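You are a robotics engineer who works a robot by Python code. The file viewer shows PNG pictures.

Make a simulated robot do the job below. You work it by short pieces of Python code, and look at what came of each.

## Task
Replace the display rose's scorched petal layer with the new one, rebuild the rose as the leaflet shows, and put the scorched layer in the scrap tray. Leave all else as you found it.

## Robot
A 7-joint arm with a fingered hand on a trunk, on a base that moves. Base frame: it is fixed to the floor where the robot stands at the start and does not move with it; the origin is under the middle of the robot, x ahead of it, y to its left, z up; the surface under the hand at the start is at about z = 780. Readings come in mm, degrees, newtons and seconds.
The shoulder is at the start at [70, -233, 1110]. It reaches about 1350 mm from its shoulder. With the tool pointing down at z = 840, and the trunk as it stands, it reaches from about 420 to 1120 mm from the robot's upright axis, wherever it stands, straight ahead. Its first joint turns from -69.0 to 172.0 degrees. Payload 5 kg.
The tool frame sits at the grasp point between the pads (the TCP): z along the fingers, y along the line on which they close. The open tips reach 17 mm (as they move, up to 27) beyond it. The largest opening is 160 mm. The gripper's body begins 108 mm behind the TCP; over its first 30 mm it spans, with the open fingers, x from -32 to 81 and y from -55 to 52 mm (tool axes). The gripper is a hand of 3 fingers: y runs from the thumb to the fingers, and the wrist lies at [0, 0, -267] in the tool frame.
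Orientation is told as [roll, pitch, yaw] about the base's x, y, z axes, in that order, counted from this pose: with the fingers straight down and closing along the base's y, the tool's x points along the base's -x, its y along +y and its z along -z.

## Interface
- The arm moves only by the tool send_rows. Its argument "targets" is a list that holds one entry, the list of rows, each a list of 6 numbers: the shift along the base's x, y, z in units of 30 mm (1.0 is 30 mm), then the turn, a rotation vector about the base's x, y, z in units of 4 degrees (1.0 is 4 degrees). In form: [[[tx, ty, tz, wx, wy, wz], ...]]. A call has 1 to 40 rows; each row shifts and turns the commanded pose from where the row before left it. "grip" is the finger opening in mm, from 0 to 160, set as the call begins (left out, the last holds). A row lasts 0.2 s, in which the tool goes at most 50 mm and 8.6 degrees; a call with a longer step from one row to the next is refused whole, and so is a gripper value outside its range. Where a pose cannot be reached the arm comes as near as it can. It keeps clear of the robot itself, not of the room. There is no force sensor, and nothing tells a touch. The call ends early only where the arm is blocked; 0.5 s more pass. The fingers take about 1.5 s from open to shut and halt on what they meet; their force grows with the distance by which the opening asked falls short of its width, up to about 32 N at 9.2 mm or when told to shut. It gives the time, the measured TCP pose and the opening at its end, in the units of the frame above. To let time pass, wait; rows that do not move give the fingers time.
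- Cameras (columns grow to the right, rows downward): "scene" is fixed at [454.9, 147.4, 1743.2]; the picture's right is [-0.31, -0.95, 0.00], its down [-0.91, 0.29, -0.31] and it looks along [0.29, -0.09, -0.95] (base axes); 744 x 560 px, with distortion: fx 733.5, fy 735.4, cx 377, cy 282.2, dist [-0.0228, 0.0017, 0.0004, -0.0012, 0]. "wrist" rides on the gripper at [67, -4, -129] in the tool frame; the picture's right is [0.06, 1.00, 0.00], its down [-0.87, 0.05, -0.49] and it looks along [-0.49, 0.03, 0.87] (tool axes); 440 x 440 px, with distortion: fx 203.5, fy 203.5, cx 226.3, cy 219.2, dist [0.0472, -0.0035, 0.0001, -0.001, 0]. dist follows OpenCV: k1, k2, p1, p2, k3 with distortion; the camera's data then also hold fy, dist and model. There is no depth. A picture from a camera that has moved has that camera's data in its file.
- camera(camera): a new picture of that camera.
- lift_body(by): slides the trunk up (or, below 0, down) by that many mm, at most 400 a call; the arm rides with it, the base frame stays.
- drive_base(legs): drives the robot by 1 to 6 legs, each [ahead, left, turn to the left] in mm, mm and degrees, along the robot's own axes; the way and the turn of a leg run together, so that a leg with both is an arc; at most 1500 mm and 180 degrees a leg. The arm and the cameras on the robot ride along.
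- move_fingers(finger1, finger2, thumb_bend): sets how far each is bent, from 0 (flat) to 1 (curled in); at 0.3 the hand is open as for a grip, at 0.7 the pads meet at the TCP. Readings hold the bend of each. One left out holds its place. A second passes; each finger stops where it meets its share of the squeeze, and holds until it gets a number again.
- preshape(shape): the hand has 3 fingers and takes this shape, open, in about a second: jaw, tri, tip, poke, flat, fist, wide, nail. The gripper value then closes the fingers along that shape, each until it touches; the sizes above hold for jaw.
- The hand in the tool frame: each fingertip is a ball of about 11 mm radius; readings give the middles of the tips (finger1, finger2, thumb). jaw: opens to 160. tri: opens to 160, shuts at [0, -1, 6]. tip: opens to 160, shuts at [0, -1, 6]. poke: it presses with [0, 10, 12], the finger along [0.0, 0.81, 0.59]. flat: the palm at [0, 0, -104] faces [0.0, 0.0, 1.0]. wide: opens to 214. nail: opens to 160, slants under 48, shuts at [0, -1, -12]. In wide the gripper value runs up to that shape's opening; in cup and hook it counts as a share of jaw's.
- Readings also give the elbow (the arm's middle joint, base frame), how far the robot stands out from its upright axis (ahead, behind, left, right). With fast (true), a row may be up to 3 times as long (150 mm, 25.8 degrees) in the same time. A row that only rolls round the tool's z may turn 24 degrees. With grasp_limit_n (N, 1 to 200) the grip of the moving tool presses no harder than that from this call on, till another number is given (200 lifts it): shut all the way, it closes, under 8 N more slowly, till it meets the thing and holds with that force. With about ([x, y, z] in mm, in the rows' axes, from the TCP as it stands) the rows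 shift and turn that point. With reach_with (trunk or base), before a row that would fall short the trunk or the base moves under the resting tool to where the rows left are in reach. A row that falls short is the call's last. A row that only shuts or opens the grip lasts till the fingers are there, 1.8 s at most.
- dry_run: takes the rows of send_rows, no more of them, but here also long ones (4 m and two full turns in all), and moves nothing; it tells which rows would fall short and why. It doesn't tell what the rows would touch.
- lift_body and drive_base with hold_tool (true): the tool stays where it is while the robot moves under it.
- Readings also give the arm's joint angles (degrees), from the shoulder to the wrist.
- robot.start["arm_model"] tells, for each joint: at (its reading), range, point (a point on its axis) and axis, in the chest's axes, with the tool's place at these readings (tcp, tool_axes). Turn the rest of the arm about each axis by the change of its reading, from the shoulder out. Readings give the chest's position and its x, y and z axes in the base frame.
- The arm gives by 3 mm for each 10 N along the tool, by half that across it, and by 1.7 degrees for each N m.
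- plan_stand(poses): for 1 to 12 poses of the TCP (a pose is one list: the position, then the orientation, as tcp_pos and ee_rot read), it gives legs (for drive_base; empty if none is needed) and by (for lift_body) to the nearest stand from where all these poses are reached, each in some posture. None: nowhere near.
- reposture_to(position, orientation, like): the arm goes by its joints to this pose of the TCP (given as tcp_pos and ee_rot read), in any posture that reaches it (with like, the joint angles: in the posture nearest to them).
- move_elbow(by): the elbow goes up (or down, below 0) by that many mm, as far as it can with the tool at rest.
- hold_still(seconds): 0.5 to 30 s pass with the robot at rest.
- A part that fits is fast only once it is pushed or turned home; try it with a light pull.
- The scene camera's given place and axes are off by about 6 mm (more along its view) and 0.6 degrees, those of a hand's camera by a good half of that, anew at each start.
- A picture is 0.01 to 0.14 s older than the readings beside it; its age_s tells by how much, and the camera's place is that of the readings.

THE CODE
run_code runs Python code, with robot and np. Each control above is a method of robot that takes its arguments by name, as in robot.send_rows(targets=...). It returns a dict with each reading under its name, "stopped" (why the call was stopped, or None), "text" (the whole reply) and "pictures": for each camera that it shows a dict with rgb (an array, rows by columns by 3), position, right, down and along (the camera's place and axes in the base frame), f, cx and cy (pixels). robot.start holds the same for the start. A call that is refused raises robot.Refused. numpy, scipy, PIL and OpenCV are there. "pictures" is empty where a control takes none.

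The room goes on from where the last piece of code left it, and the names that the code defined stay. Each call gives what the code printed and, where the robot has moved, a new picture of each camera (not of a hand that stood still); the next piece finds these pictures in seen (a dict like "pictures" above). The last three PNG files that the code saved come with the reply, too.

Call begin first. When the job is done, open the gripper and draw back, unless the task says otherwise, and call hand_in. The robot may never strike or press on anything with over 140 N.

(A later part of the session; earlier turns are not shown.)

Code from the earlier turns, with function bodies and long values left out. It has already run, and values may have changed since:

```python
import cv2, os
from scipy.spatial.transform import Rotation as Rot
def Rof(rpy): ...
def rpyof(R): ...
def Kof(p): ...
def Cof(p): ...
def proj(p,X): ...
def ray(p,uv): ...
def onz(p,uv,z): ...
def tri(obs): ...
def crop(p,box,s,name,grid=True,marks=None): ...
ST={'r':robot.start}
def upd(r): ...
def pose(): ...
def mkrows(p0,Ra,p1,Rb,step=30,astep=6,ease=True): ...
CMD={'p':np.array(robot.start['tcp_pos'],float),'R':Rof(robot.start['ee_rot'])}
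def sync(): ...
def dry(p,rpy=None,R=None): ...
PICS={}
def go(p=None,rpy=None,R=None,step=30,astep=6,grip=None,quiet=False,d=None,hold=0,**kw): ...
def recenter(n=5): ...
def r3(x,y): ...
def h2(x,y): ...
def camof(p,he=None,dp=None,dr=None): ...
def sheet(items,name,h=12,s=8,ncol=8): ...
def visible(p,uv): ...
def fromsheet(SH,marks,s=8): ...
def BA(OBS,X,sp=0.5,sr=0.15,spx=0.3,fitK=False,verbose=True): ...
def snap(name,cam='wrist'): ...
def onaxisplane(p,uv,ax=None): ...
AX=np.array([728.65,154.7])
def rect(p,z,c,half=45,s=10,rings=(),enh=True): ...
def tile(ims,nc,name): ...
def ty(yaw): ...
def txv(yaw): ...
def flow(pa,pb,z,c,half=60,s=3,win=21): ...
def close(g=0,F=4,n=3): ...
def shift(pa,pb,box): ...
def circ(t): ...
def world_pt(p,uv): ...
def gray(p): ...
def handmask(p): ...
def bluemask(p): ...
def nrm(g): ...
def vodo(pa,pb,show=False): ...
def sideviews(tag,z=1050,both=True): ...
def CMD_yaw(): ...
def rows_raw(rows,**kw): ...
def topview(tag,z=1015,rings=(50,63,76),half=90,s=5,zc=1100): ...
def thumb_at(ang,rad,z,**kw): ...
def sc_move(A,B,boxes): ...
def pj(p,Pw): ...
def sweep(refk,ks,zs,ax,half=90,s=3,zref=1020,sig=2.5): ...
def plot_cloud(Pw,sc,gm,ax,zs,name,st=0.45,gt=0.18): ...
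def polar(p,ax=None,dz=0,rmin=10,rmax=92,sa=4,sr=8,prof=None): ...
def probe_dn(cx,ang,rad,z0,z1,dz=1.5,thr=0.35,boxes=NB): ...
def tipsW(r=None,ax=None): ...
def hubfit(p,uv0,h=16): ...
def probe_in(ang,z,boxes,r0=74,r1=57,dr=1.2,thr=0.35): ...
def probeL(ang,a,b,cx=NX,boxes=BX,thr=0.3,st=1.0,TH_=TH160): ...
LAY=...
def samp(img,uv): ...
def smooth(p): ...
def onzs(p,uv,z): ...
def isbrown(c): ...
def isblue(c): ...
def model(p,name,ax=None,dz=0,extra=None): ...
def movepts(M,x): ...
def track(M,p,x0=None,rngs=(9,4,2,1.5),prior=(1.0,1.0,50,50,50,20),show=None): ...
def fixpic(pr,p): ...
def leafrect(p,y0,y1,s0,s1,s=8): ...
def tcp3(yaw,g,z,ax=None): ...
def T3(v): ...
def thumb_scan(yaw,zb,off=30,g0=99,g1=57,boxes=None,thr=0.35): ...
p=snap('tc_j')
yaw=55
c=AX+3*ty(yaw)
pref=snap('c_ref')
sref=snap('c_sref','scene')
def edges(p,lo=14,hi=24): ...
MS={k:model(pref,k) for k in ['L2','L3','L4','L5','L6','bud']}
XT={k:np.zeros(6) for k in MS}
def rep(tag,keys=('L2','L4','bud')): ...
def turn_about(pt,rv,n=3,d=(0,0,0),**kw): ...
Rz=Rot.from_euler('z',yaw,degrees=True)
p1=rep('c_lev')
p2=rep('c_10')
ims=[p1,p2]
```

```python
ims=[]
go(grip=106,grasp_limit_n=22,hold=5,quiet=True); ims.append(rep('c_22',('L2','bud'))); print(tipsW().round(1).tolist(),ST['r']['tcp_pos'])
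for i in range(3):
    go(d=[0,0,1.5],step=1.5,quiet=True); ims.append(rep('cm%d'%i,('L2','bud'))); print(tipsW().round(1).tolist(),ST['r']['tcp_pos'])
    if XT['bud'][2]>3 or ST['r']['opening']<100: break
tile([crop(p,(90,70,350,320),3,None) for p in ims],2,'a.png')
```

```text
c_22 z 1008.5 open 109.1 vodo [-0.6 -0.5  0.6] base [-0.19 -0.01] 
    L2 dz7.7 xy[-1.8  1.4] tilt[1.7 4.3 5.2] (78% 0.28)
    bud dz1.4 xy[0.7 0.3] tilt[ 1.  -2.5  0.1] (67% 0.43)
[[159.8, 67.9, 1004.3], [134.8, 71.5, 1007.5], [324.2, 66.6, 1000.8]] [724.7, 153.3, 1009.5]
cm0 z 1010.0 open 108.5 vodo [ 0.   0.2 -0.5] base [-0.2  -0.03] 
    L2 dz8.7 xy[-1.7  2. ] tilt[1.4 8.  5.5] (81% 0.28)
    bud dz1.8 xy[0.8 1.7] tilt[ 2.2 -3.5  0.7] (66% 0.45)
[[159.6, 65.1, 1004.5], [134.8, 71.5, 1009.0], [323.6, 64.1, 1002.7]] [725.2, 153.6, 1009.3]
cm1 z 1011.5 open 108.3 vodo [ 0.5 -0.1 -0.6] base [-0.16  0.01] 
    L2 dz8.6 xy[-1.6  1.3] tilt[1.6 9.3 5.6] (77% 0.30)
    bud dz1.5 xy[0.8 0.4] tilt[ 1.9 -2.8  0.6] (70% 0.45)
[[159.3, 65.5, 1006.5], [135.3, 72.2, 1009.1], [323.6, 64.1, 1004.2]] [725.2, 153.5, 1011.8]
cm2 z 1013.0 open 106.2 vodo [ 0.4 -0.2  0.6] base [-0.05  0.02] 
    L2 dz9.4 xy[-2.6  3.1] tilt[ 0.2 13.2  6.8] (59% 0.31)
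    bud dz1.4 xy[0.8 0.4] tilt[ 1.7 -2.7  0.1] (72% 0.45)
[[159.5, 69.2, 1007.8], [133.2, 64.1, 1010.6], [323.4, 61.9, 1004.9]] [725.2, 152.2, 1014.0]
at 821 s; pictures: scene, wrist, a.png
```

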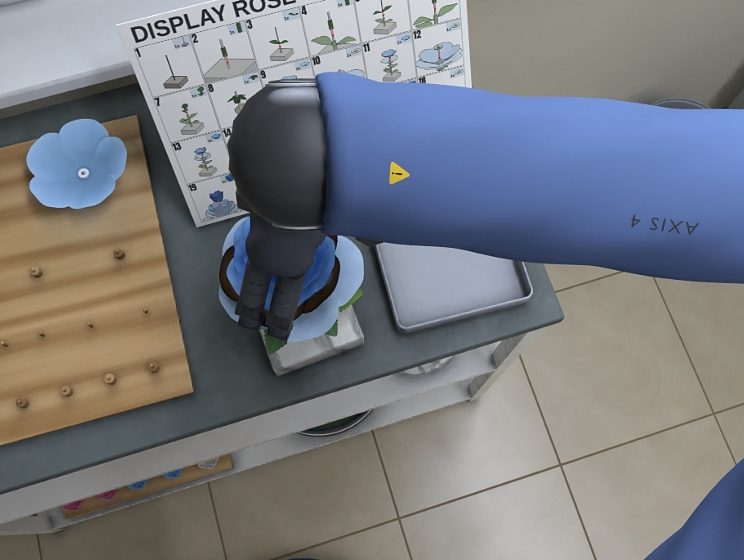

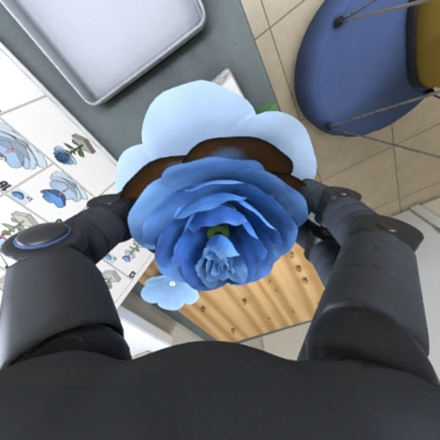

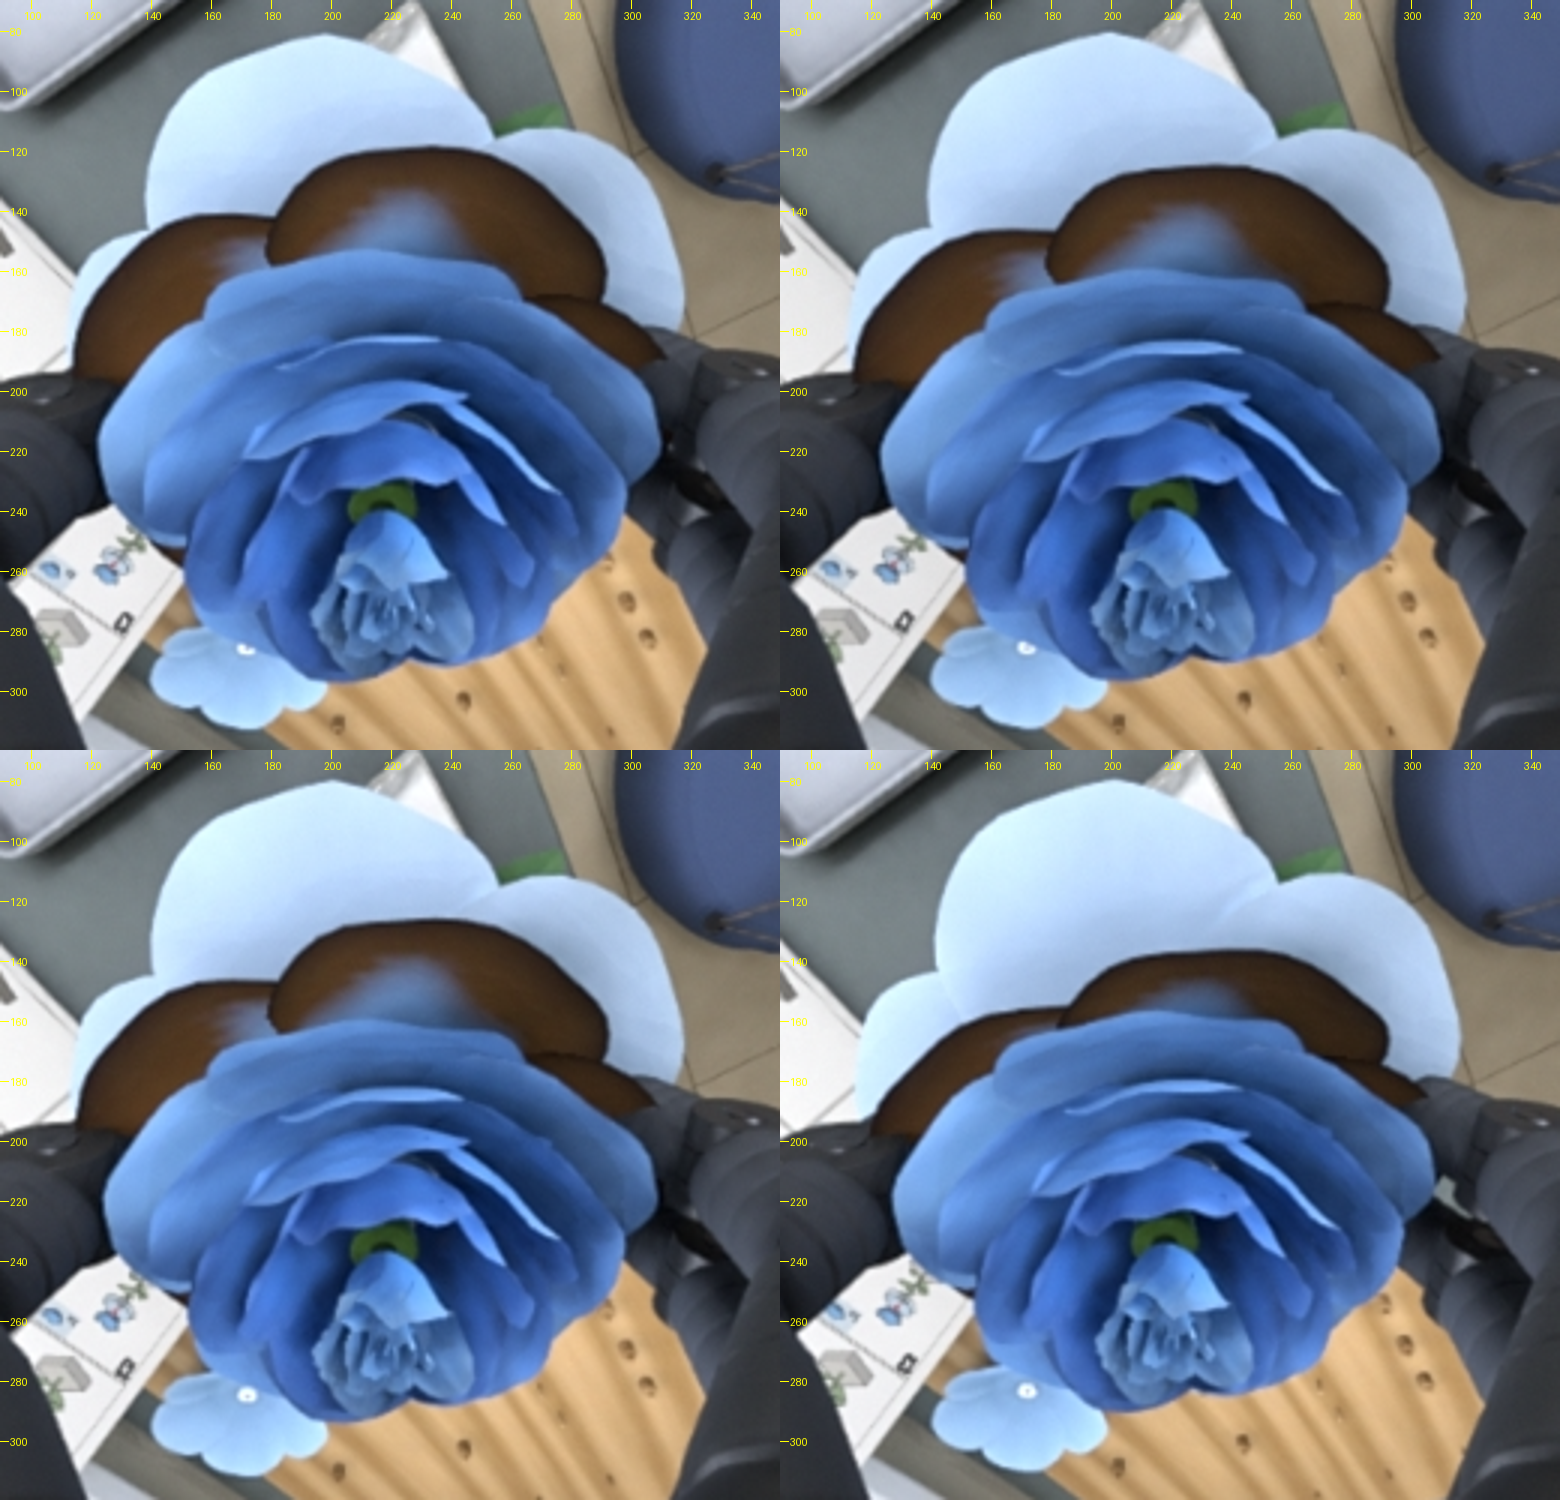

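```python
go(d=[0,0,-3],step=1.5,quiet=True); rep('cr0',('L2','bud'))
go(grip=114,grasp_limit_n=22,hold=4,quiet=True); rep('cr1',('L2','bud'))
go(grip=122,hold=4,quiet=True); rep('cr2',('L2','bud'))
go(grip=134,hold=4,quiet=True); XT['L2']=XT['L2']*0.3; rep('cr3',('L2','bud'))
c=AX+4*ty(yaw); go([c[0],c[1],1010],[0,0,yaw],step=1.5,astep=1.5,hold=1,quiet=True); XT={k:np.zeros(6) for k in MS}; p=rep('cr4',('L2','L3','L4','L5','L6','bud'))
tile([crop(q,(90,70,350,320),3,None) for q in (pref,p)],2,'a.png')
```

```text
cr0 z 1010.0 open 102.8 vodo [-0.4 -1.2  3.2] base [-0.14  0.04] 
    L2 dz9.5 xy[-3.   3.5] tilt[2.1 8.1 3. ] (63% 0.24)
    bud dz1.2 xy[0.8 0.4] tilt[ 1.1 -1.8 -0.7] (68% 0.39)
cr1 z 1010.0 open 112.9 vodo [-0.2  1.   0.9] base [-0.16  0.05] 
    L2 dz7.3 xy[-2.   5.3] tilt[-1.6 -0.7 -0. ] (47% 0.43)
    bud dz2.0 xy[0.8 1.9] tilt[ 1.8 -3.6  1. ] (66% 0.38)
cr2 z 1010.0 open 118.7 vodo [-0.3 -0.1  0.4] base [-0.08  0.13] 
    L2 dz1.2 xy[-0.3 -0. ] tilt[-9.3  2.9  1. ] (88% 0.35)
    bud dz1.6 xy[0.8 1.9] tilt[ 2.  -3.8  1.8] (64% 0.39)
cr3 z 1010.0 open 133.6 vodo [ 0.1 -0.3  0.4] base [0.21 0.14] 
    L2 dz1.1 xy[-0.   0.4] tilt[0.6 0.2 1.5] (96% 0.25)
    bud dz1.8 xy[0.9 1.9] tilt[ 2.6 -3.9  0.9] (60% 0.38)
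cr4 z 1010.0 open 133.6 vodo [ 0.8 -0.8 -0.9] base [0.14 0.22] 
    L2 dz0.1 xy[ 0.1 -0.2] tilt[-0.   0.3  1.2] (98% 0.01)
    L3 dz0.0 xy[-0.1 -0.4] tilt[ 0.2  0.5 -0.4] (83% 0.24)
    L4 dz0.1 xy[-0.2 -0.4] tilt[ 0.1  0.3 -0.4] (87% 0.25)
    L5 dz0.3 xy[-0.3 -0.6] tilt[0.4 0.3 0.1] (78% 0.25)
    L6 dz0.6 xy[0.  0.5] tilt[ 0.9 -0.5  1.1] (71% 0.27)
    bud dz1.5 xy[ 0.  -0.9] tilt[ 1.9 -0.3 -1.7] (88% 0.25)
at 830 s; pictures: scene, wrist, a.png
```

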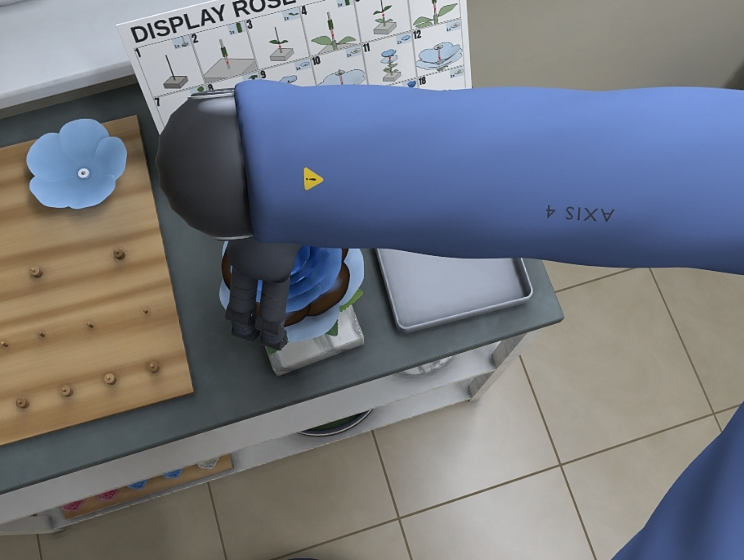

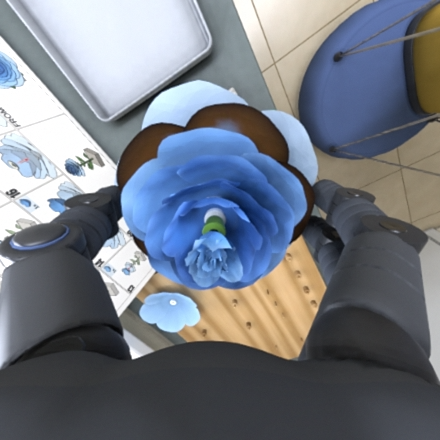

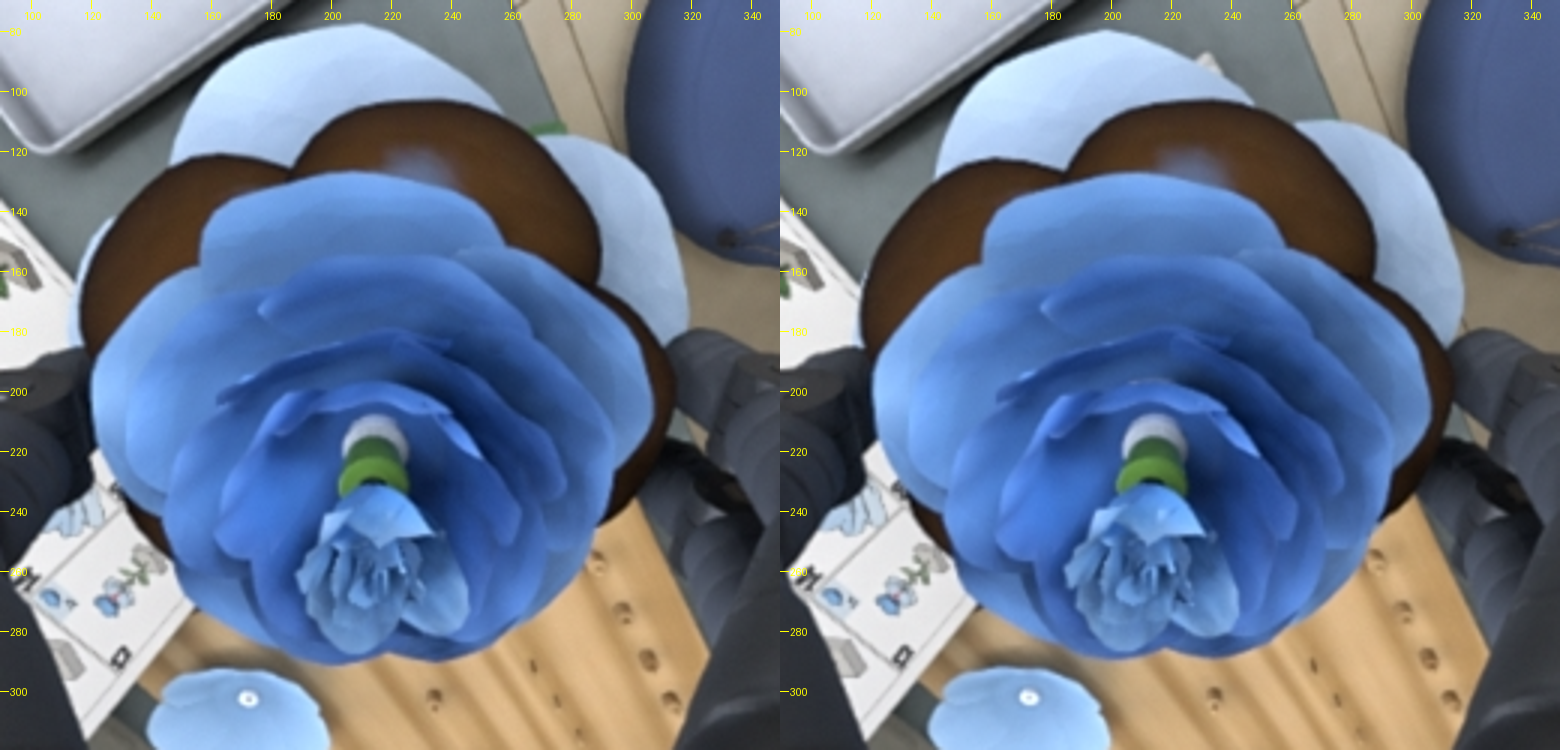

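```python
def capmodel(p,z=1031.7):
    uv,n=edges(p,8,14); a=smooth(p); X=onzs(p,uv[(np.abs(uv-proj(p,np.array([np.r_[AX,z]]))[0]).max(1)<18)],z); k=np.abs(uv-proj(p,np.array([np.r_[AX,z]]))[0]).max(1)<18; uv,n=uv[k],n[k]
    g=lambda c:(c[...,1]>c[...,2]+15)&(c[...,1]>c[...,0]+15)
    r=np.hypot(*(X[:,:2]-AX).T); k=(g(samp(a,uv+2*n))|g(samp(a,uv-2*n)))&(r>5.5)&(r<9)
    uv,n,X=uv[k],n[k],X[k]; t=np.arange(-2.5,2.6,0.5)
    return dict(X=X,n=n,uv=uv,T=samp(a,uv[:,None]+t[None,:,None]*n[:,None]),t=t,c=np.r_[AX,z-4],p=p,name='cap')
MS['cap']=capmodel(pref)
tags=['c_ref','c116','c108','c_lev','cl1','c_22','cm1','cr4']; ims=[]
for tag in tags:
    q,e=fixpic(pref,PICS[tag]); uv=proj(q,np.array([np.r_[AX,z] for z in (1020,1025,1030,1035)])); u,v=uv[2].astype(int)
    ring=proj(q,np.array([np.r_[AX+7.2*np.array([np.cos(t),np.sin(t)]),1031.7] for t in np.arange(0,6.28,.5)]))
    ims.append(crop(q,(u-30,v-35,u+30,v+25),8,None,marks=np.vstack([uv,ring])))
tile(ims,4,'a.png')
```

```text
at 830 s; pictures: a.png
```

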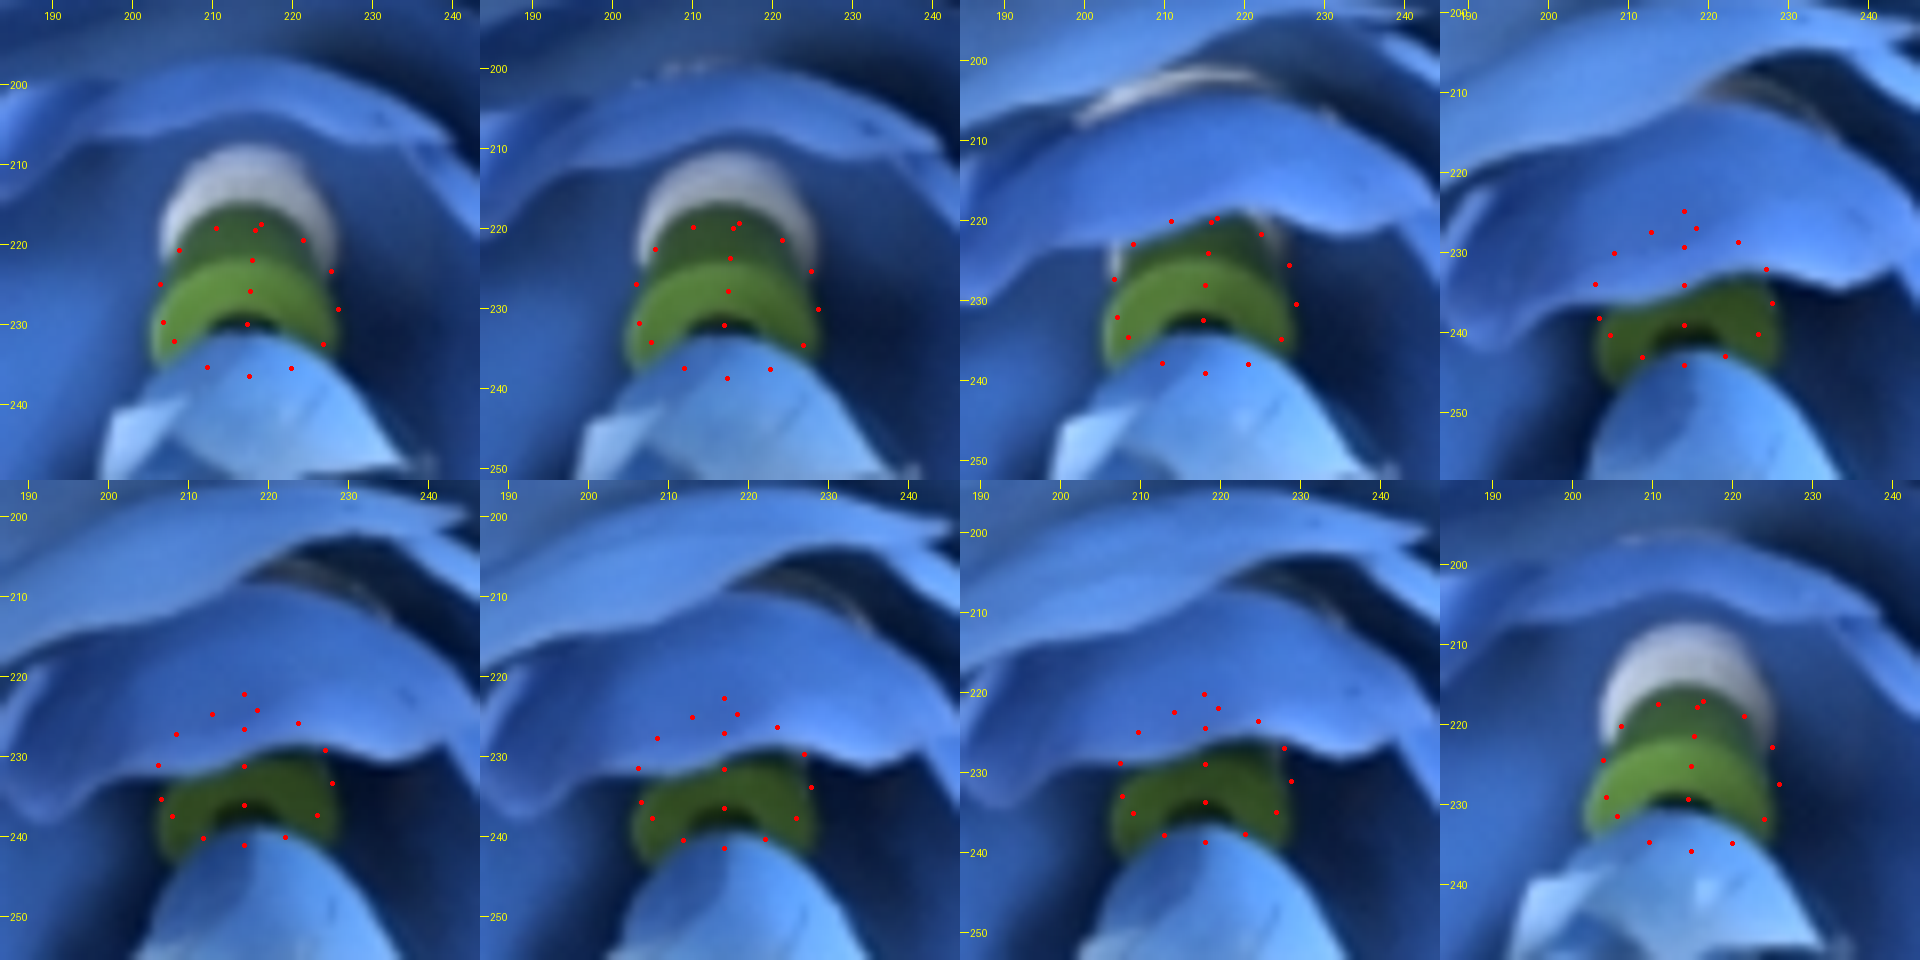

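```python
go(grip=140,grasp_limit_n=200,hold=3,quiet=True)
go(d=[0,0,30],step=8,quiet=True); go([731,155,1110],step=20,quiet=True)
go([731,60,1120],[0,0,90],astep=8,grip=160,quiet=True)
go([731,10,1080],[0,-58,90],astep=6,hold=2,quiet=True); a=snap('sv1080')
dry([731,20,930],[0,-58,90])
go([731,20,930],step=25,hold=2); b=snap('sv930')
tile([crop(p,(90,0,370,340),3.2,None) for p in (a,b)],2,'a.png')
```

```text
every row is in reach
fingertips at the last pose, as now bent (base frame): [[641.0, 18.0, 912.0], [640.0, 33.0, 938.0], [823.0, 24.0, 926.0]]
t 841.1 cmd [731.  20. 930.] rot [-0.3, -58.1, 90.0] open 160.0 err [ 0.1 -0.2 -0.1] [ 0.1  -0.16 -0.25]
at 841 s; pictures: scene, wrist, a.png
```

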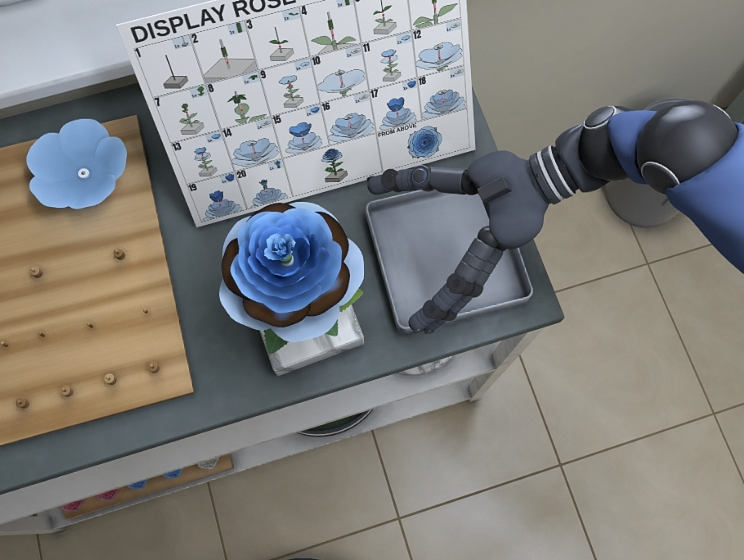

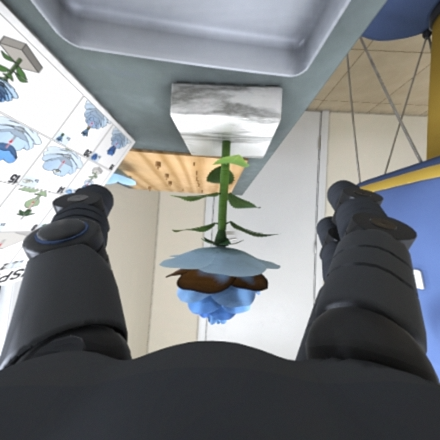

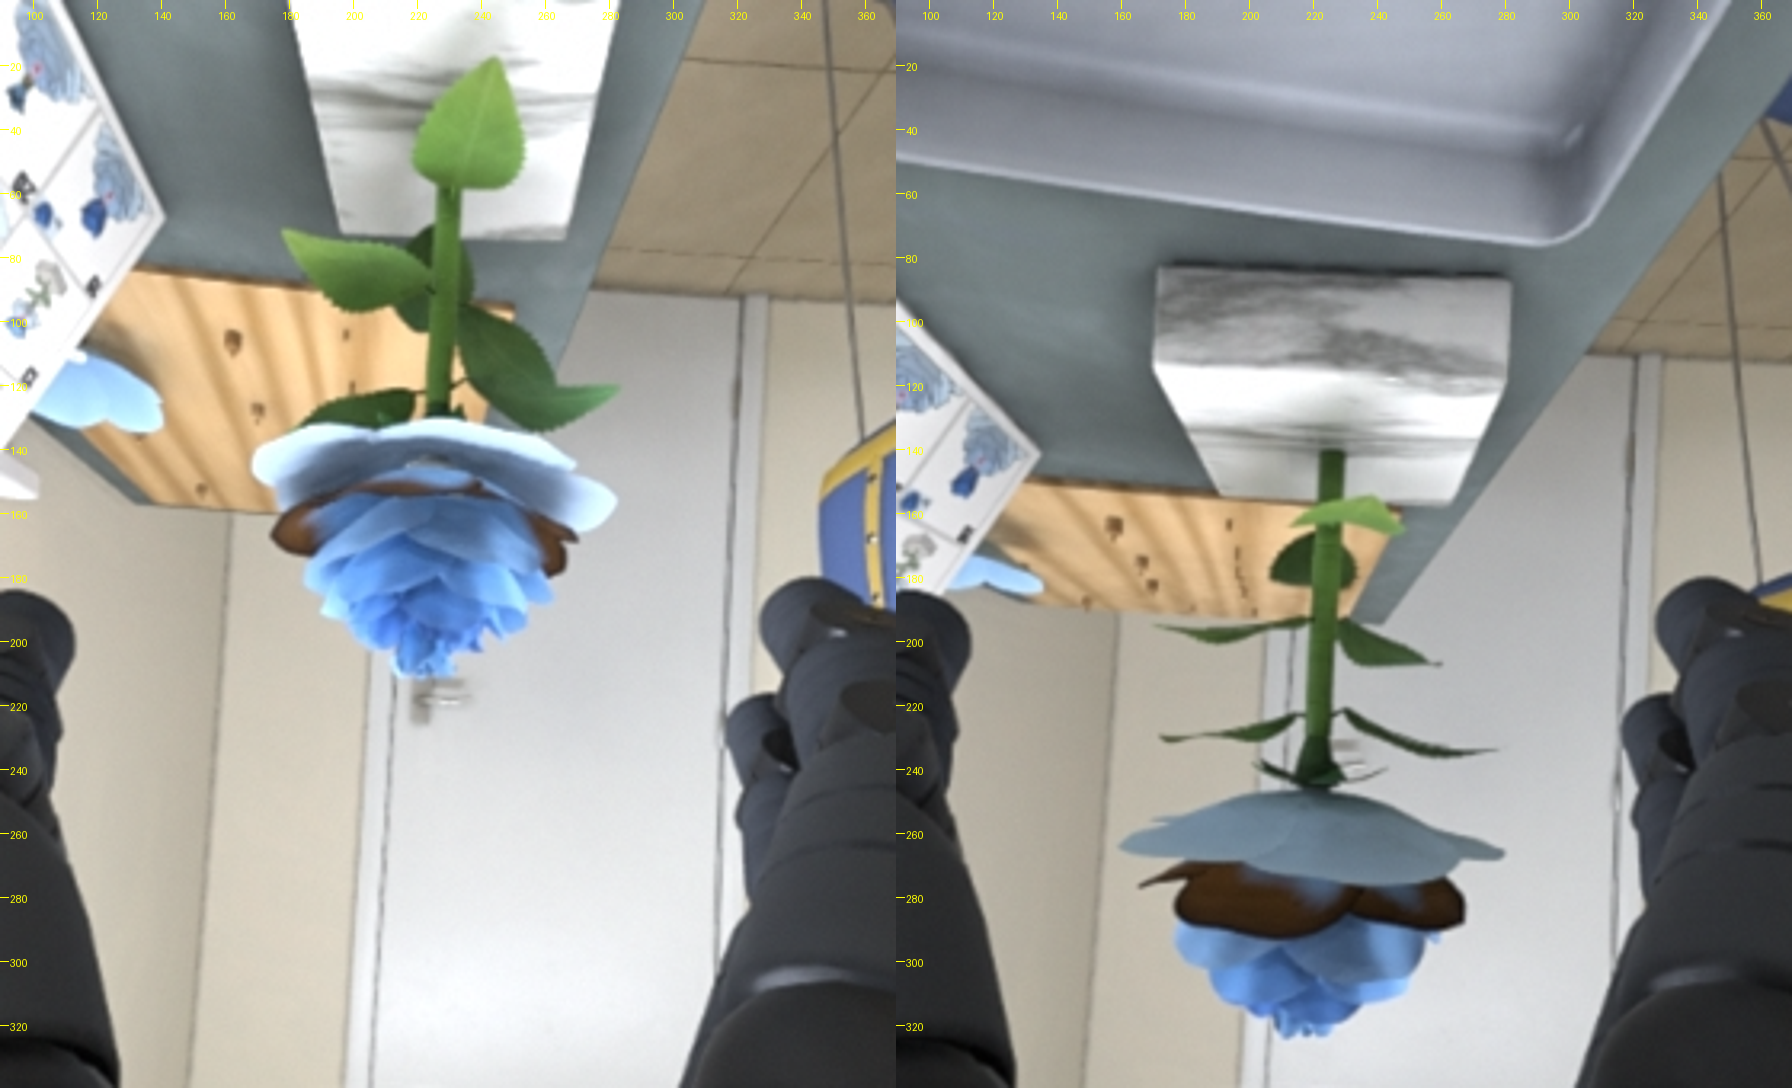

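```python
go([731,10,1080],step=25,quiet=True); go([731,40,1125],[0,0,90],astep=6,quiet=True)
yaw=10
go(tcp3(yaw,20,1110),[0,0,yaw],astep=8,grip=42,quiet=True)
go(tcp3(yaw,20,1085),step=10,quiet=True)
go(tcp3(yaw,20,1071.5),step=4,hold=1,quiet=True); pref=snap('d_ref'); sref=snap('d_sref','scene'); ims=[pref]
def rep(tag,pr=None):
    p=snap(tag); s=snap(tag+'s','scene'); r=ST['r']; pr=pr or pref
    print(tag,'z %.1f'%CMD['p'][2],'rd %.1f'%(r['tcp_pos'][2]-CMD['p'][2]),'open',r['opening'],'R %.1f'%circ(r['fingertips'])[1],'vodo',vodo(pr,p)[0][:3].round(1),'bud',shift(pr,p,(215,193,232,213)).round(2),'base',shift(sref,s,(265,345,365,380))[:2].round(2),tipsW().round(1).tolist())
    return p
for g,F in [(27,3),(22,3),(17,4),(13,8)]:
    go(grip=g,grasp_limit_n=F,hold=5,quiet=True); ims.append(rep('dF%d'%g))
tile([crop(p,(175,155,275,255),6,None) for p in ims],3,'a.png')
```

```text
dF27 z 1071.5 rd -0.4 open 28.3 R 27.2 vodo [-0.1  0.   0.1] bud [-0.12  0.28  0.98] base [0.03 0.03] [[131.8, 27.3, 1064.6], [66.3, 27.8, 1065.5], [279.1, 26.8, 1066.6]]
dF22 z 1071.5 rd -0.2 open 20.5 R 24.4 vodo [-0.1  0.1  0.3] bud [-0.58 -0.    0.97] base [0.03 0.04] [[137.5, 24.3, 1064.9], [63.3, 25.4, 1065.8], [281.4, 23.8, 1066.2]]
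dF17 z 1071.5 rd -0.4 open 20.2 R 23.7 vodo [-0.1 -0.   0. ] bud [-0.57  0.14  0.97] base [0.05 0.03] [[139.1, 24.7, 1065.3], [62.9, 23.7, 1065.7], [281.2, 23.1, 1066.7]]
dF13 z 1071.5 rd -0.6 open 20.1 R 23.0 vodo [-0.1  0.1 -0.1] bud [-0.58  0.27  0.97] base [0.04 0.01] [[138.4, 23.5, 1065.9], [62.9, 23.7, 1065.7], [279.7, 22.2, 1067.0]]
at 858 s; pictures: scene, wrist, a.png
```

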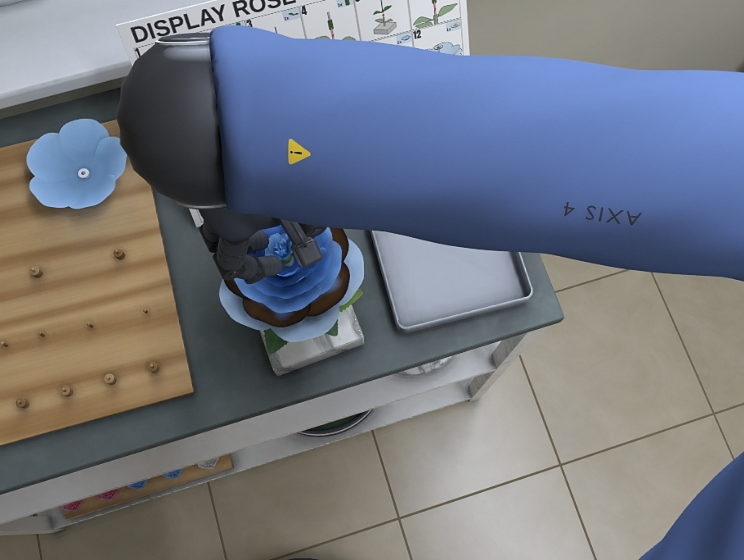

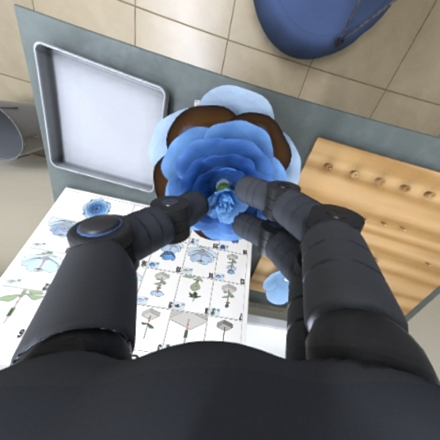

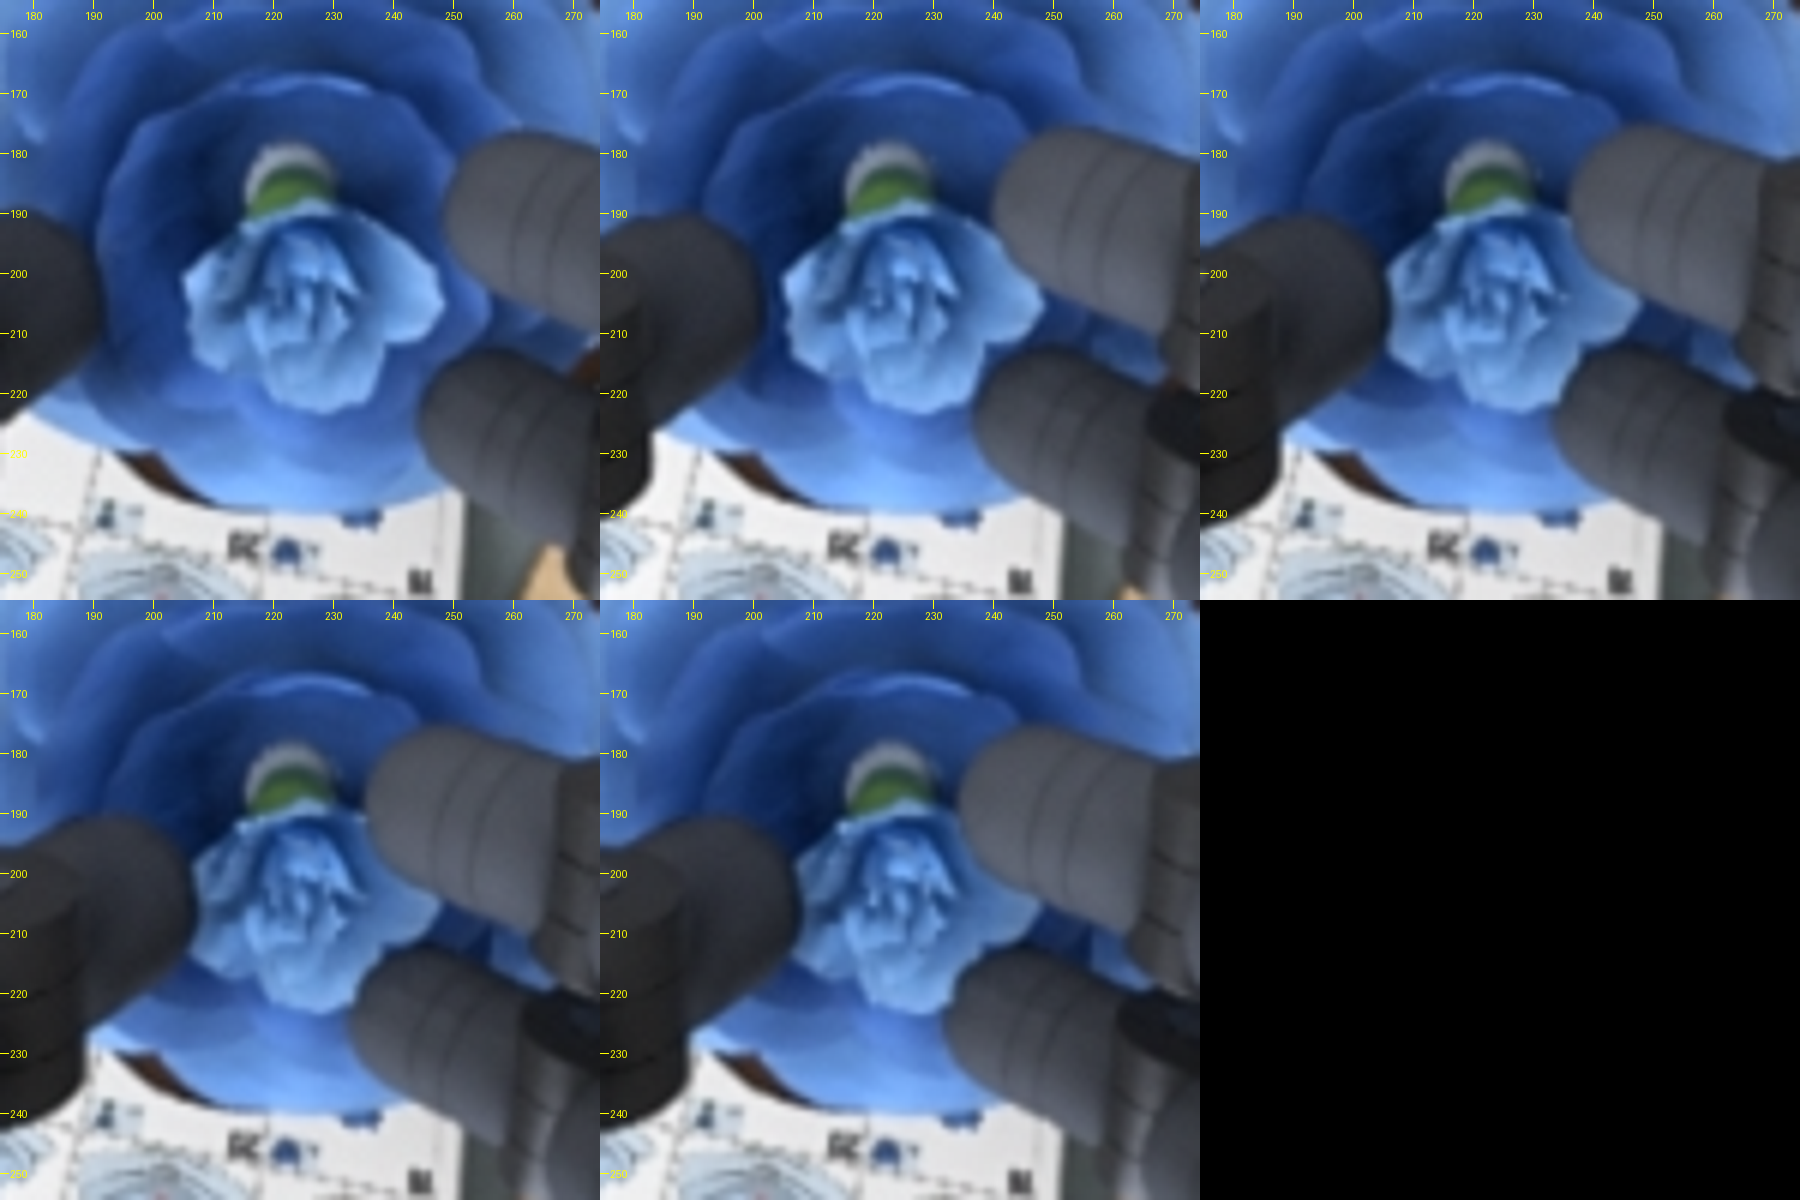

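```python
go(grip=11,grasp_limit_n=11,hold=4,quiet=True); pg=rep('e_g')
def affine(pa,pb,box):
    x0,y0,x1,y1=box; A=gray(pa).astype(np.float32); B=gray(pb).astype(np.float32); sh=shift(pa,pb,box)
    W=np.array([[1,0,x0+sh[0]],[0,1,y0+sh[1]]],np.float32)
    try: cc,W=cv2.findTransformECC(A[y0:y1,x0:x1],B,W,cv2.MOTION_EUCLIDEAN,(3,100,1e-5),None,3)
    except Exception: return None
    c=np.array([(x1-x0)/2,(y1-y0)/2]); return np.r_[W[:,:2]@c+W[:,2]-c-[x0,y0],np.degrees(np.arctan2(W[1,0],W[0,0])),cc].round(2)
BUDB=(213,192,233,216)
z=1072.7; go(tcp3(yaw,20,z),step=1.2,quiet=True); ims=[pg,rep('e_0')]; print(affine(pg,ims[-1],BUDB))
def twist(y1,z1,g=20,astep=3,ax=None):
    global yaw
    n=max(1,int(np.ceil(abs(y1-yaw)/astep))); rows=[]; pp=CMD['p'].copy(); z0=pp[2]
    for i in range(1,n+1):
        q=tcp3(yaw+(y1-yaw)*i/n,g,z0+(z1-z0)*i/n,ax); rows.append(list((q-pp)/30)+[0,0,(y1-yaw)/n/4]); pp=q
    for i in range(0,n,40): rows_raw(rows[i:i+40])
    yaw=y1
for y1 in [20,35]:
    twist(y1,z); ims.append(rep('e_%d'%y1,ims[-1])); print(affine(pg,ims[-1],BUDB))
tile([crop(p,(165,145,285,265),6,None) for p in ims],2,'a.png')
```

```text
e_g z 1071.5 rd -0.5 open 19.3 R 23.2 vodo [-0.1  0.2 -0. ] bud [-0.36  0.41  0.96] base [0.01 0.02] [[138.4, 23.5, 1065.9], [62.3, 24.0, 1065.5], [279.7, 22.5, 1067.5]]
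e_0 z 1072.7 rd -1.3 open 19.1 R 23.2 vodo [ 0.1 -0.4 -1.1] bud [-0.16  0.21  0.95] base [0.02 0.03] [[138.4, 23.5, 1067.1], [62.3, 24.0, 1066.7], [279.7, 22.5, 1068.7]]
[ 0.21 -0.11  0.75  0.97]
e_20 z 1072.7 rd -0.7 open 19.1 R 23.2 vodo [0.2 0.4 0.2] bud [-0.04  0.01  0.97] base [-0.03  0.01] [[148.4, 23.5, 1067.1], [72.3, 24.0, 1066.7], [289.7, 22.5, 1068.7]]
[ 0.1  -0.23  1.36  0.97]
e_35 z 1072.7 rd -0.4 open 19.1 R 23.2 vodo [ 0.3 -1.5  0.3] bud [-0.13 -0.15  0.92] base [0.05 0.05] [[163.4, 23.5, 1067.1], [87.3, 24.0, 1066.7], [304.7, 22.5, 1068.7]]
[-0.24 -0.77  4.83  0.88]
at 862 s; pictures: scene, wrist, a.png
```

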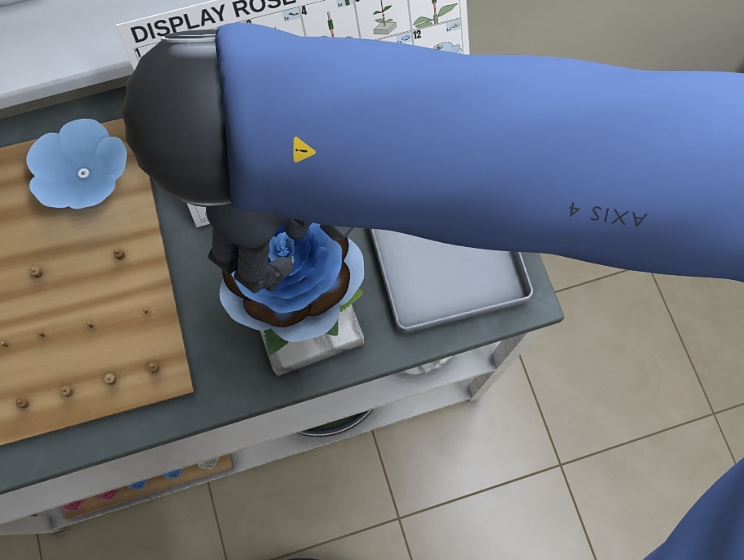

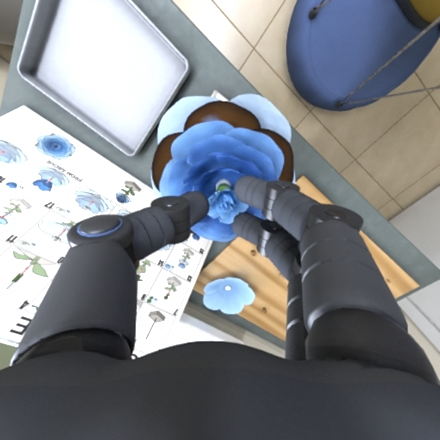

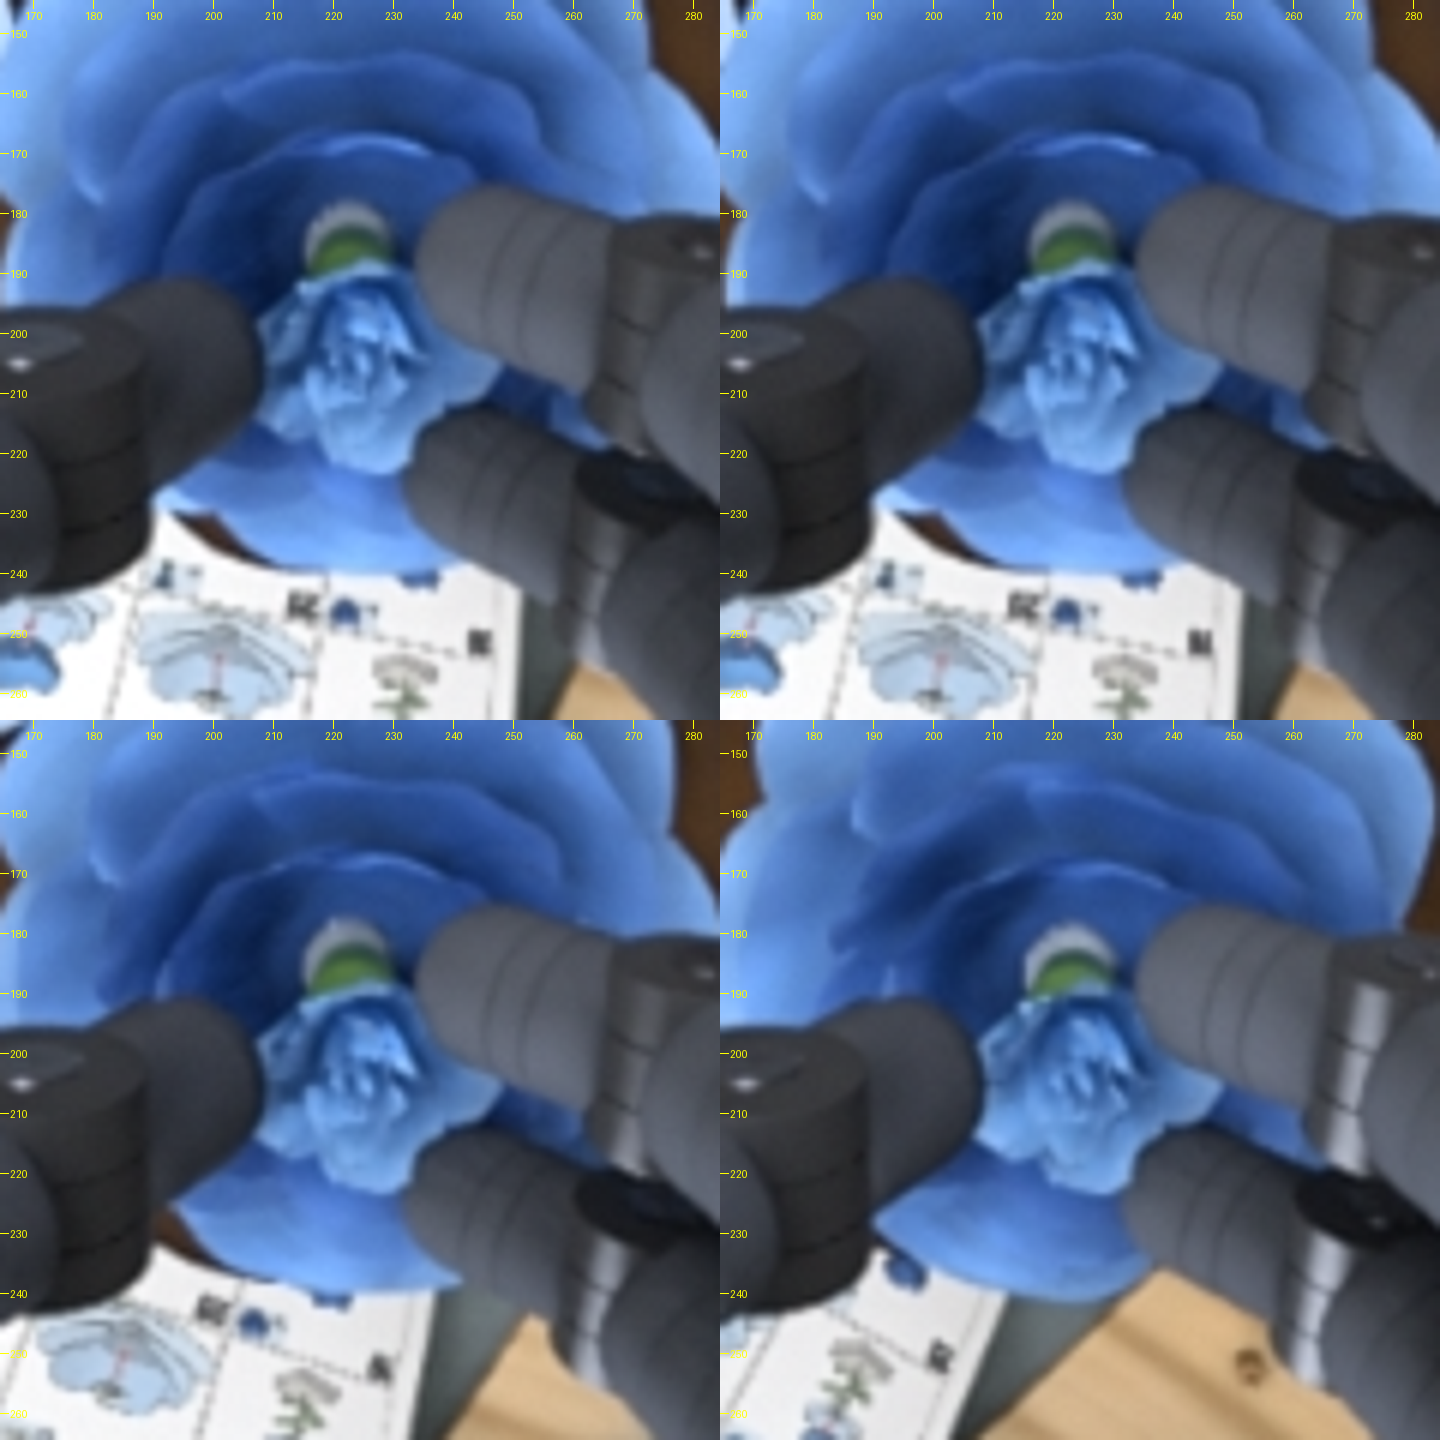

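```python
ims=[ims[-1]]; zsum=0
for y1 in [55,75,95,115,135]:
    z+=0.5; twist(y1,z); p=rep('e_%d'%y1,ims[-1]); a_=affine(ims[-1],p,BUDB); ims.append(p); print('   ',a_,affine(pg,p,BUDB))
    if ST['r']['opening']<17.5: break
tile([crop(p,(165,145,285,265),5,None) for p in ims],3,'a.png')
```

```text
e_55 z 1073.2 rd 0.1 open 18.9 R 22.6 vodo [2.3 2.8 0.1] bud [-0.13  0.54  0.77] base [0.21 0.14] [[185.5, 22.6, 1067.4], [107.3, 24.0, 1067.2], [325.0, 21.5, 1068.5]]
    [-0.48  0.23  2.64  0.79] [-0.55 -0.47  5.63  0.63]
e_75 z 1073.7 rd 0.1 open 18.9 R 22.6 vodo [-2.5  1.1  0.4] bud [0.31 0.45 0.94] base [0.26 0.16] [[205.5, 22.6, 1067.9], [127.3, 24.0, 1067.7], [345.0, 21.5, 1069.0]]
    [ 0.17  0.53 -0.38  0.94] [0.41 0.63 1.33 0.55]
e_95 z 1074.2 rd 1.4 open 18.9 R 22.6 vodo [-1.  1.  1.] bud [0.57 0.78 0.87] base [0.32 0.2 ] [[225.5, 22.6, 1068.4], [147.3, 24.0, 1068.2], [5.0, 21.5, 1069.5]]
    [0.17 0.67 3.61 0.91] [ 2.17  6.09 37.91  0.57]
e_115 z 1074.7 rd 1.9 open 19.1 R 22.6 vodo [-1.5 -1.   0.8] bud [-0.43  0.51  0.88] base [0.28 0.17] [[245.5, 22.6, 1068.9], [167.3, 24.0, 1068.7], [25.0, 21.5, 1070.0]]
    [-0.43  0.54  1.1   0.91] [0.9  0.99 2.47 0.52]
e_135 z 1075.2 rd 1.5 open 19.1 R 22.6 vodo [1.2 0.4 0.4] bud [-0.08  0.2   0.95] base [0.31 0.18] [[265.5, 22.6, 1069.4], [187.3, 24.0, 1069.2], [45.0, 21.5, 1070.5]]
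    [-0.13  0.25  0.79  0.94] [0.68 0.94 1.49 0.49]
at 871 s; pictures: scene, wrist, a.png
```

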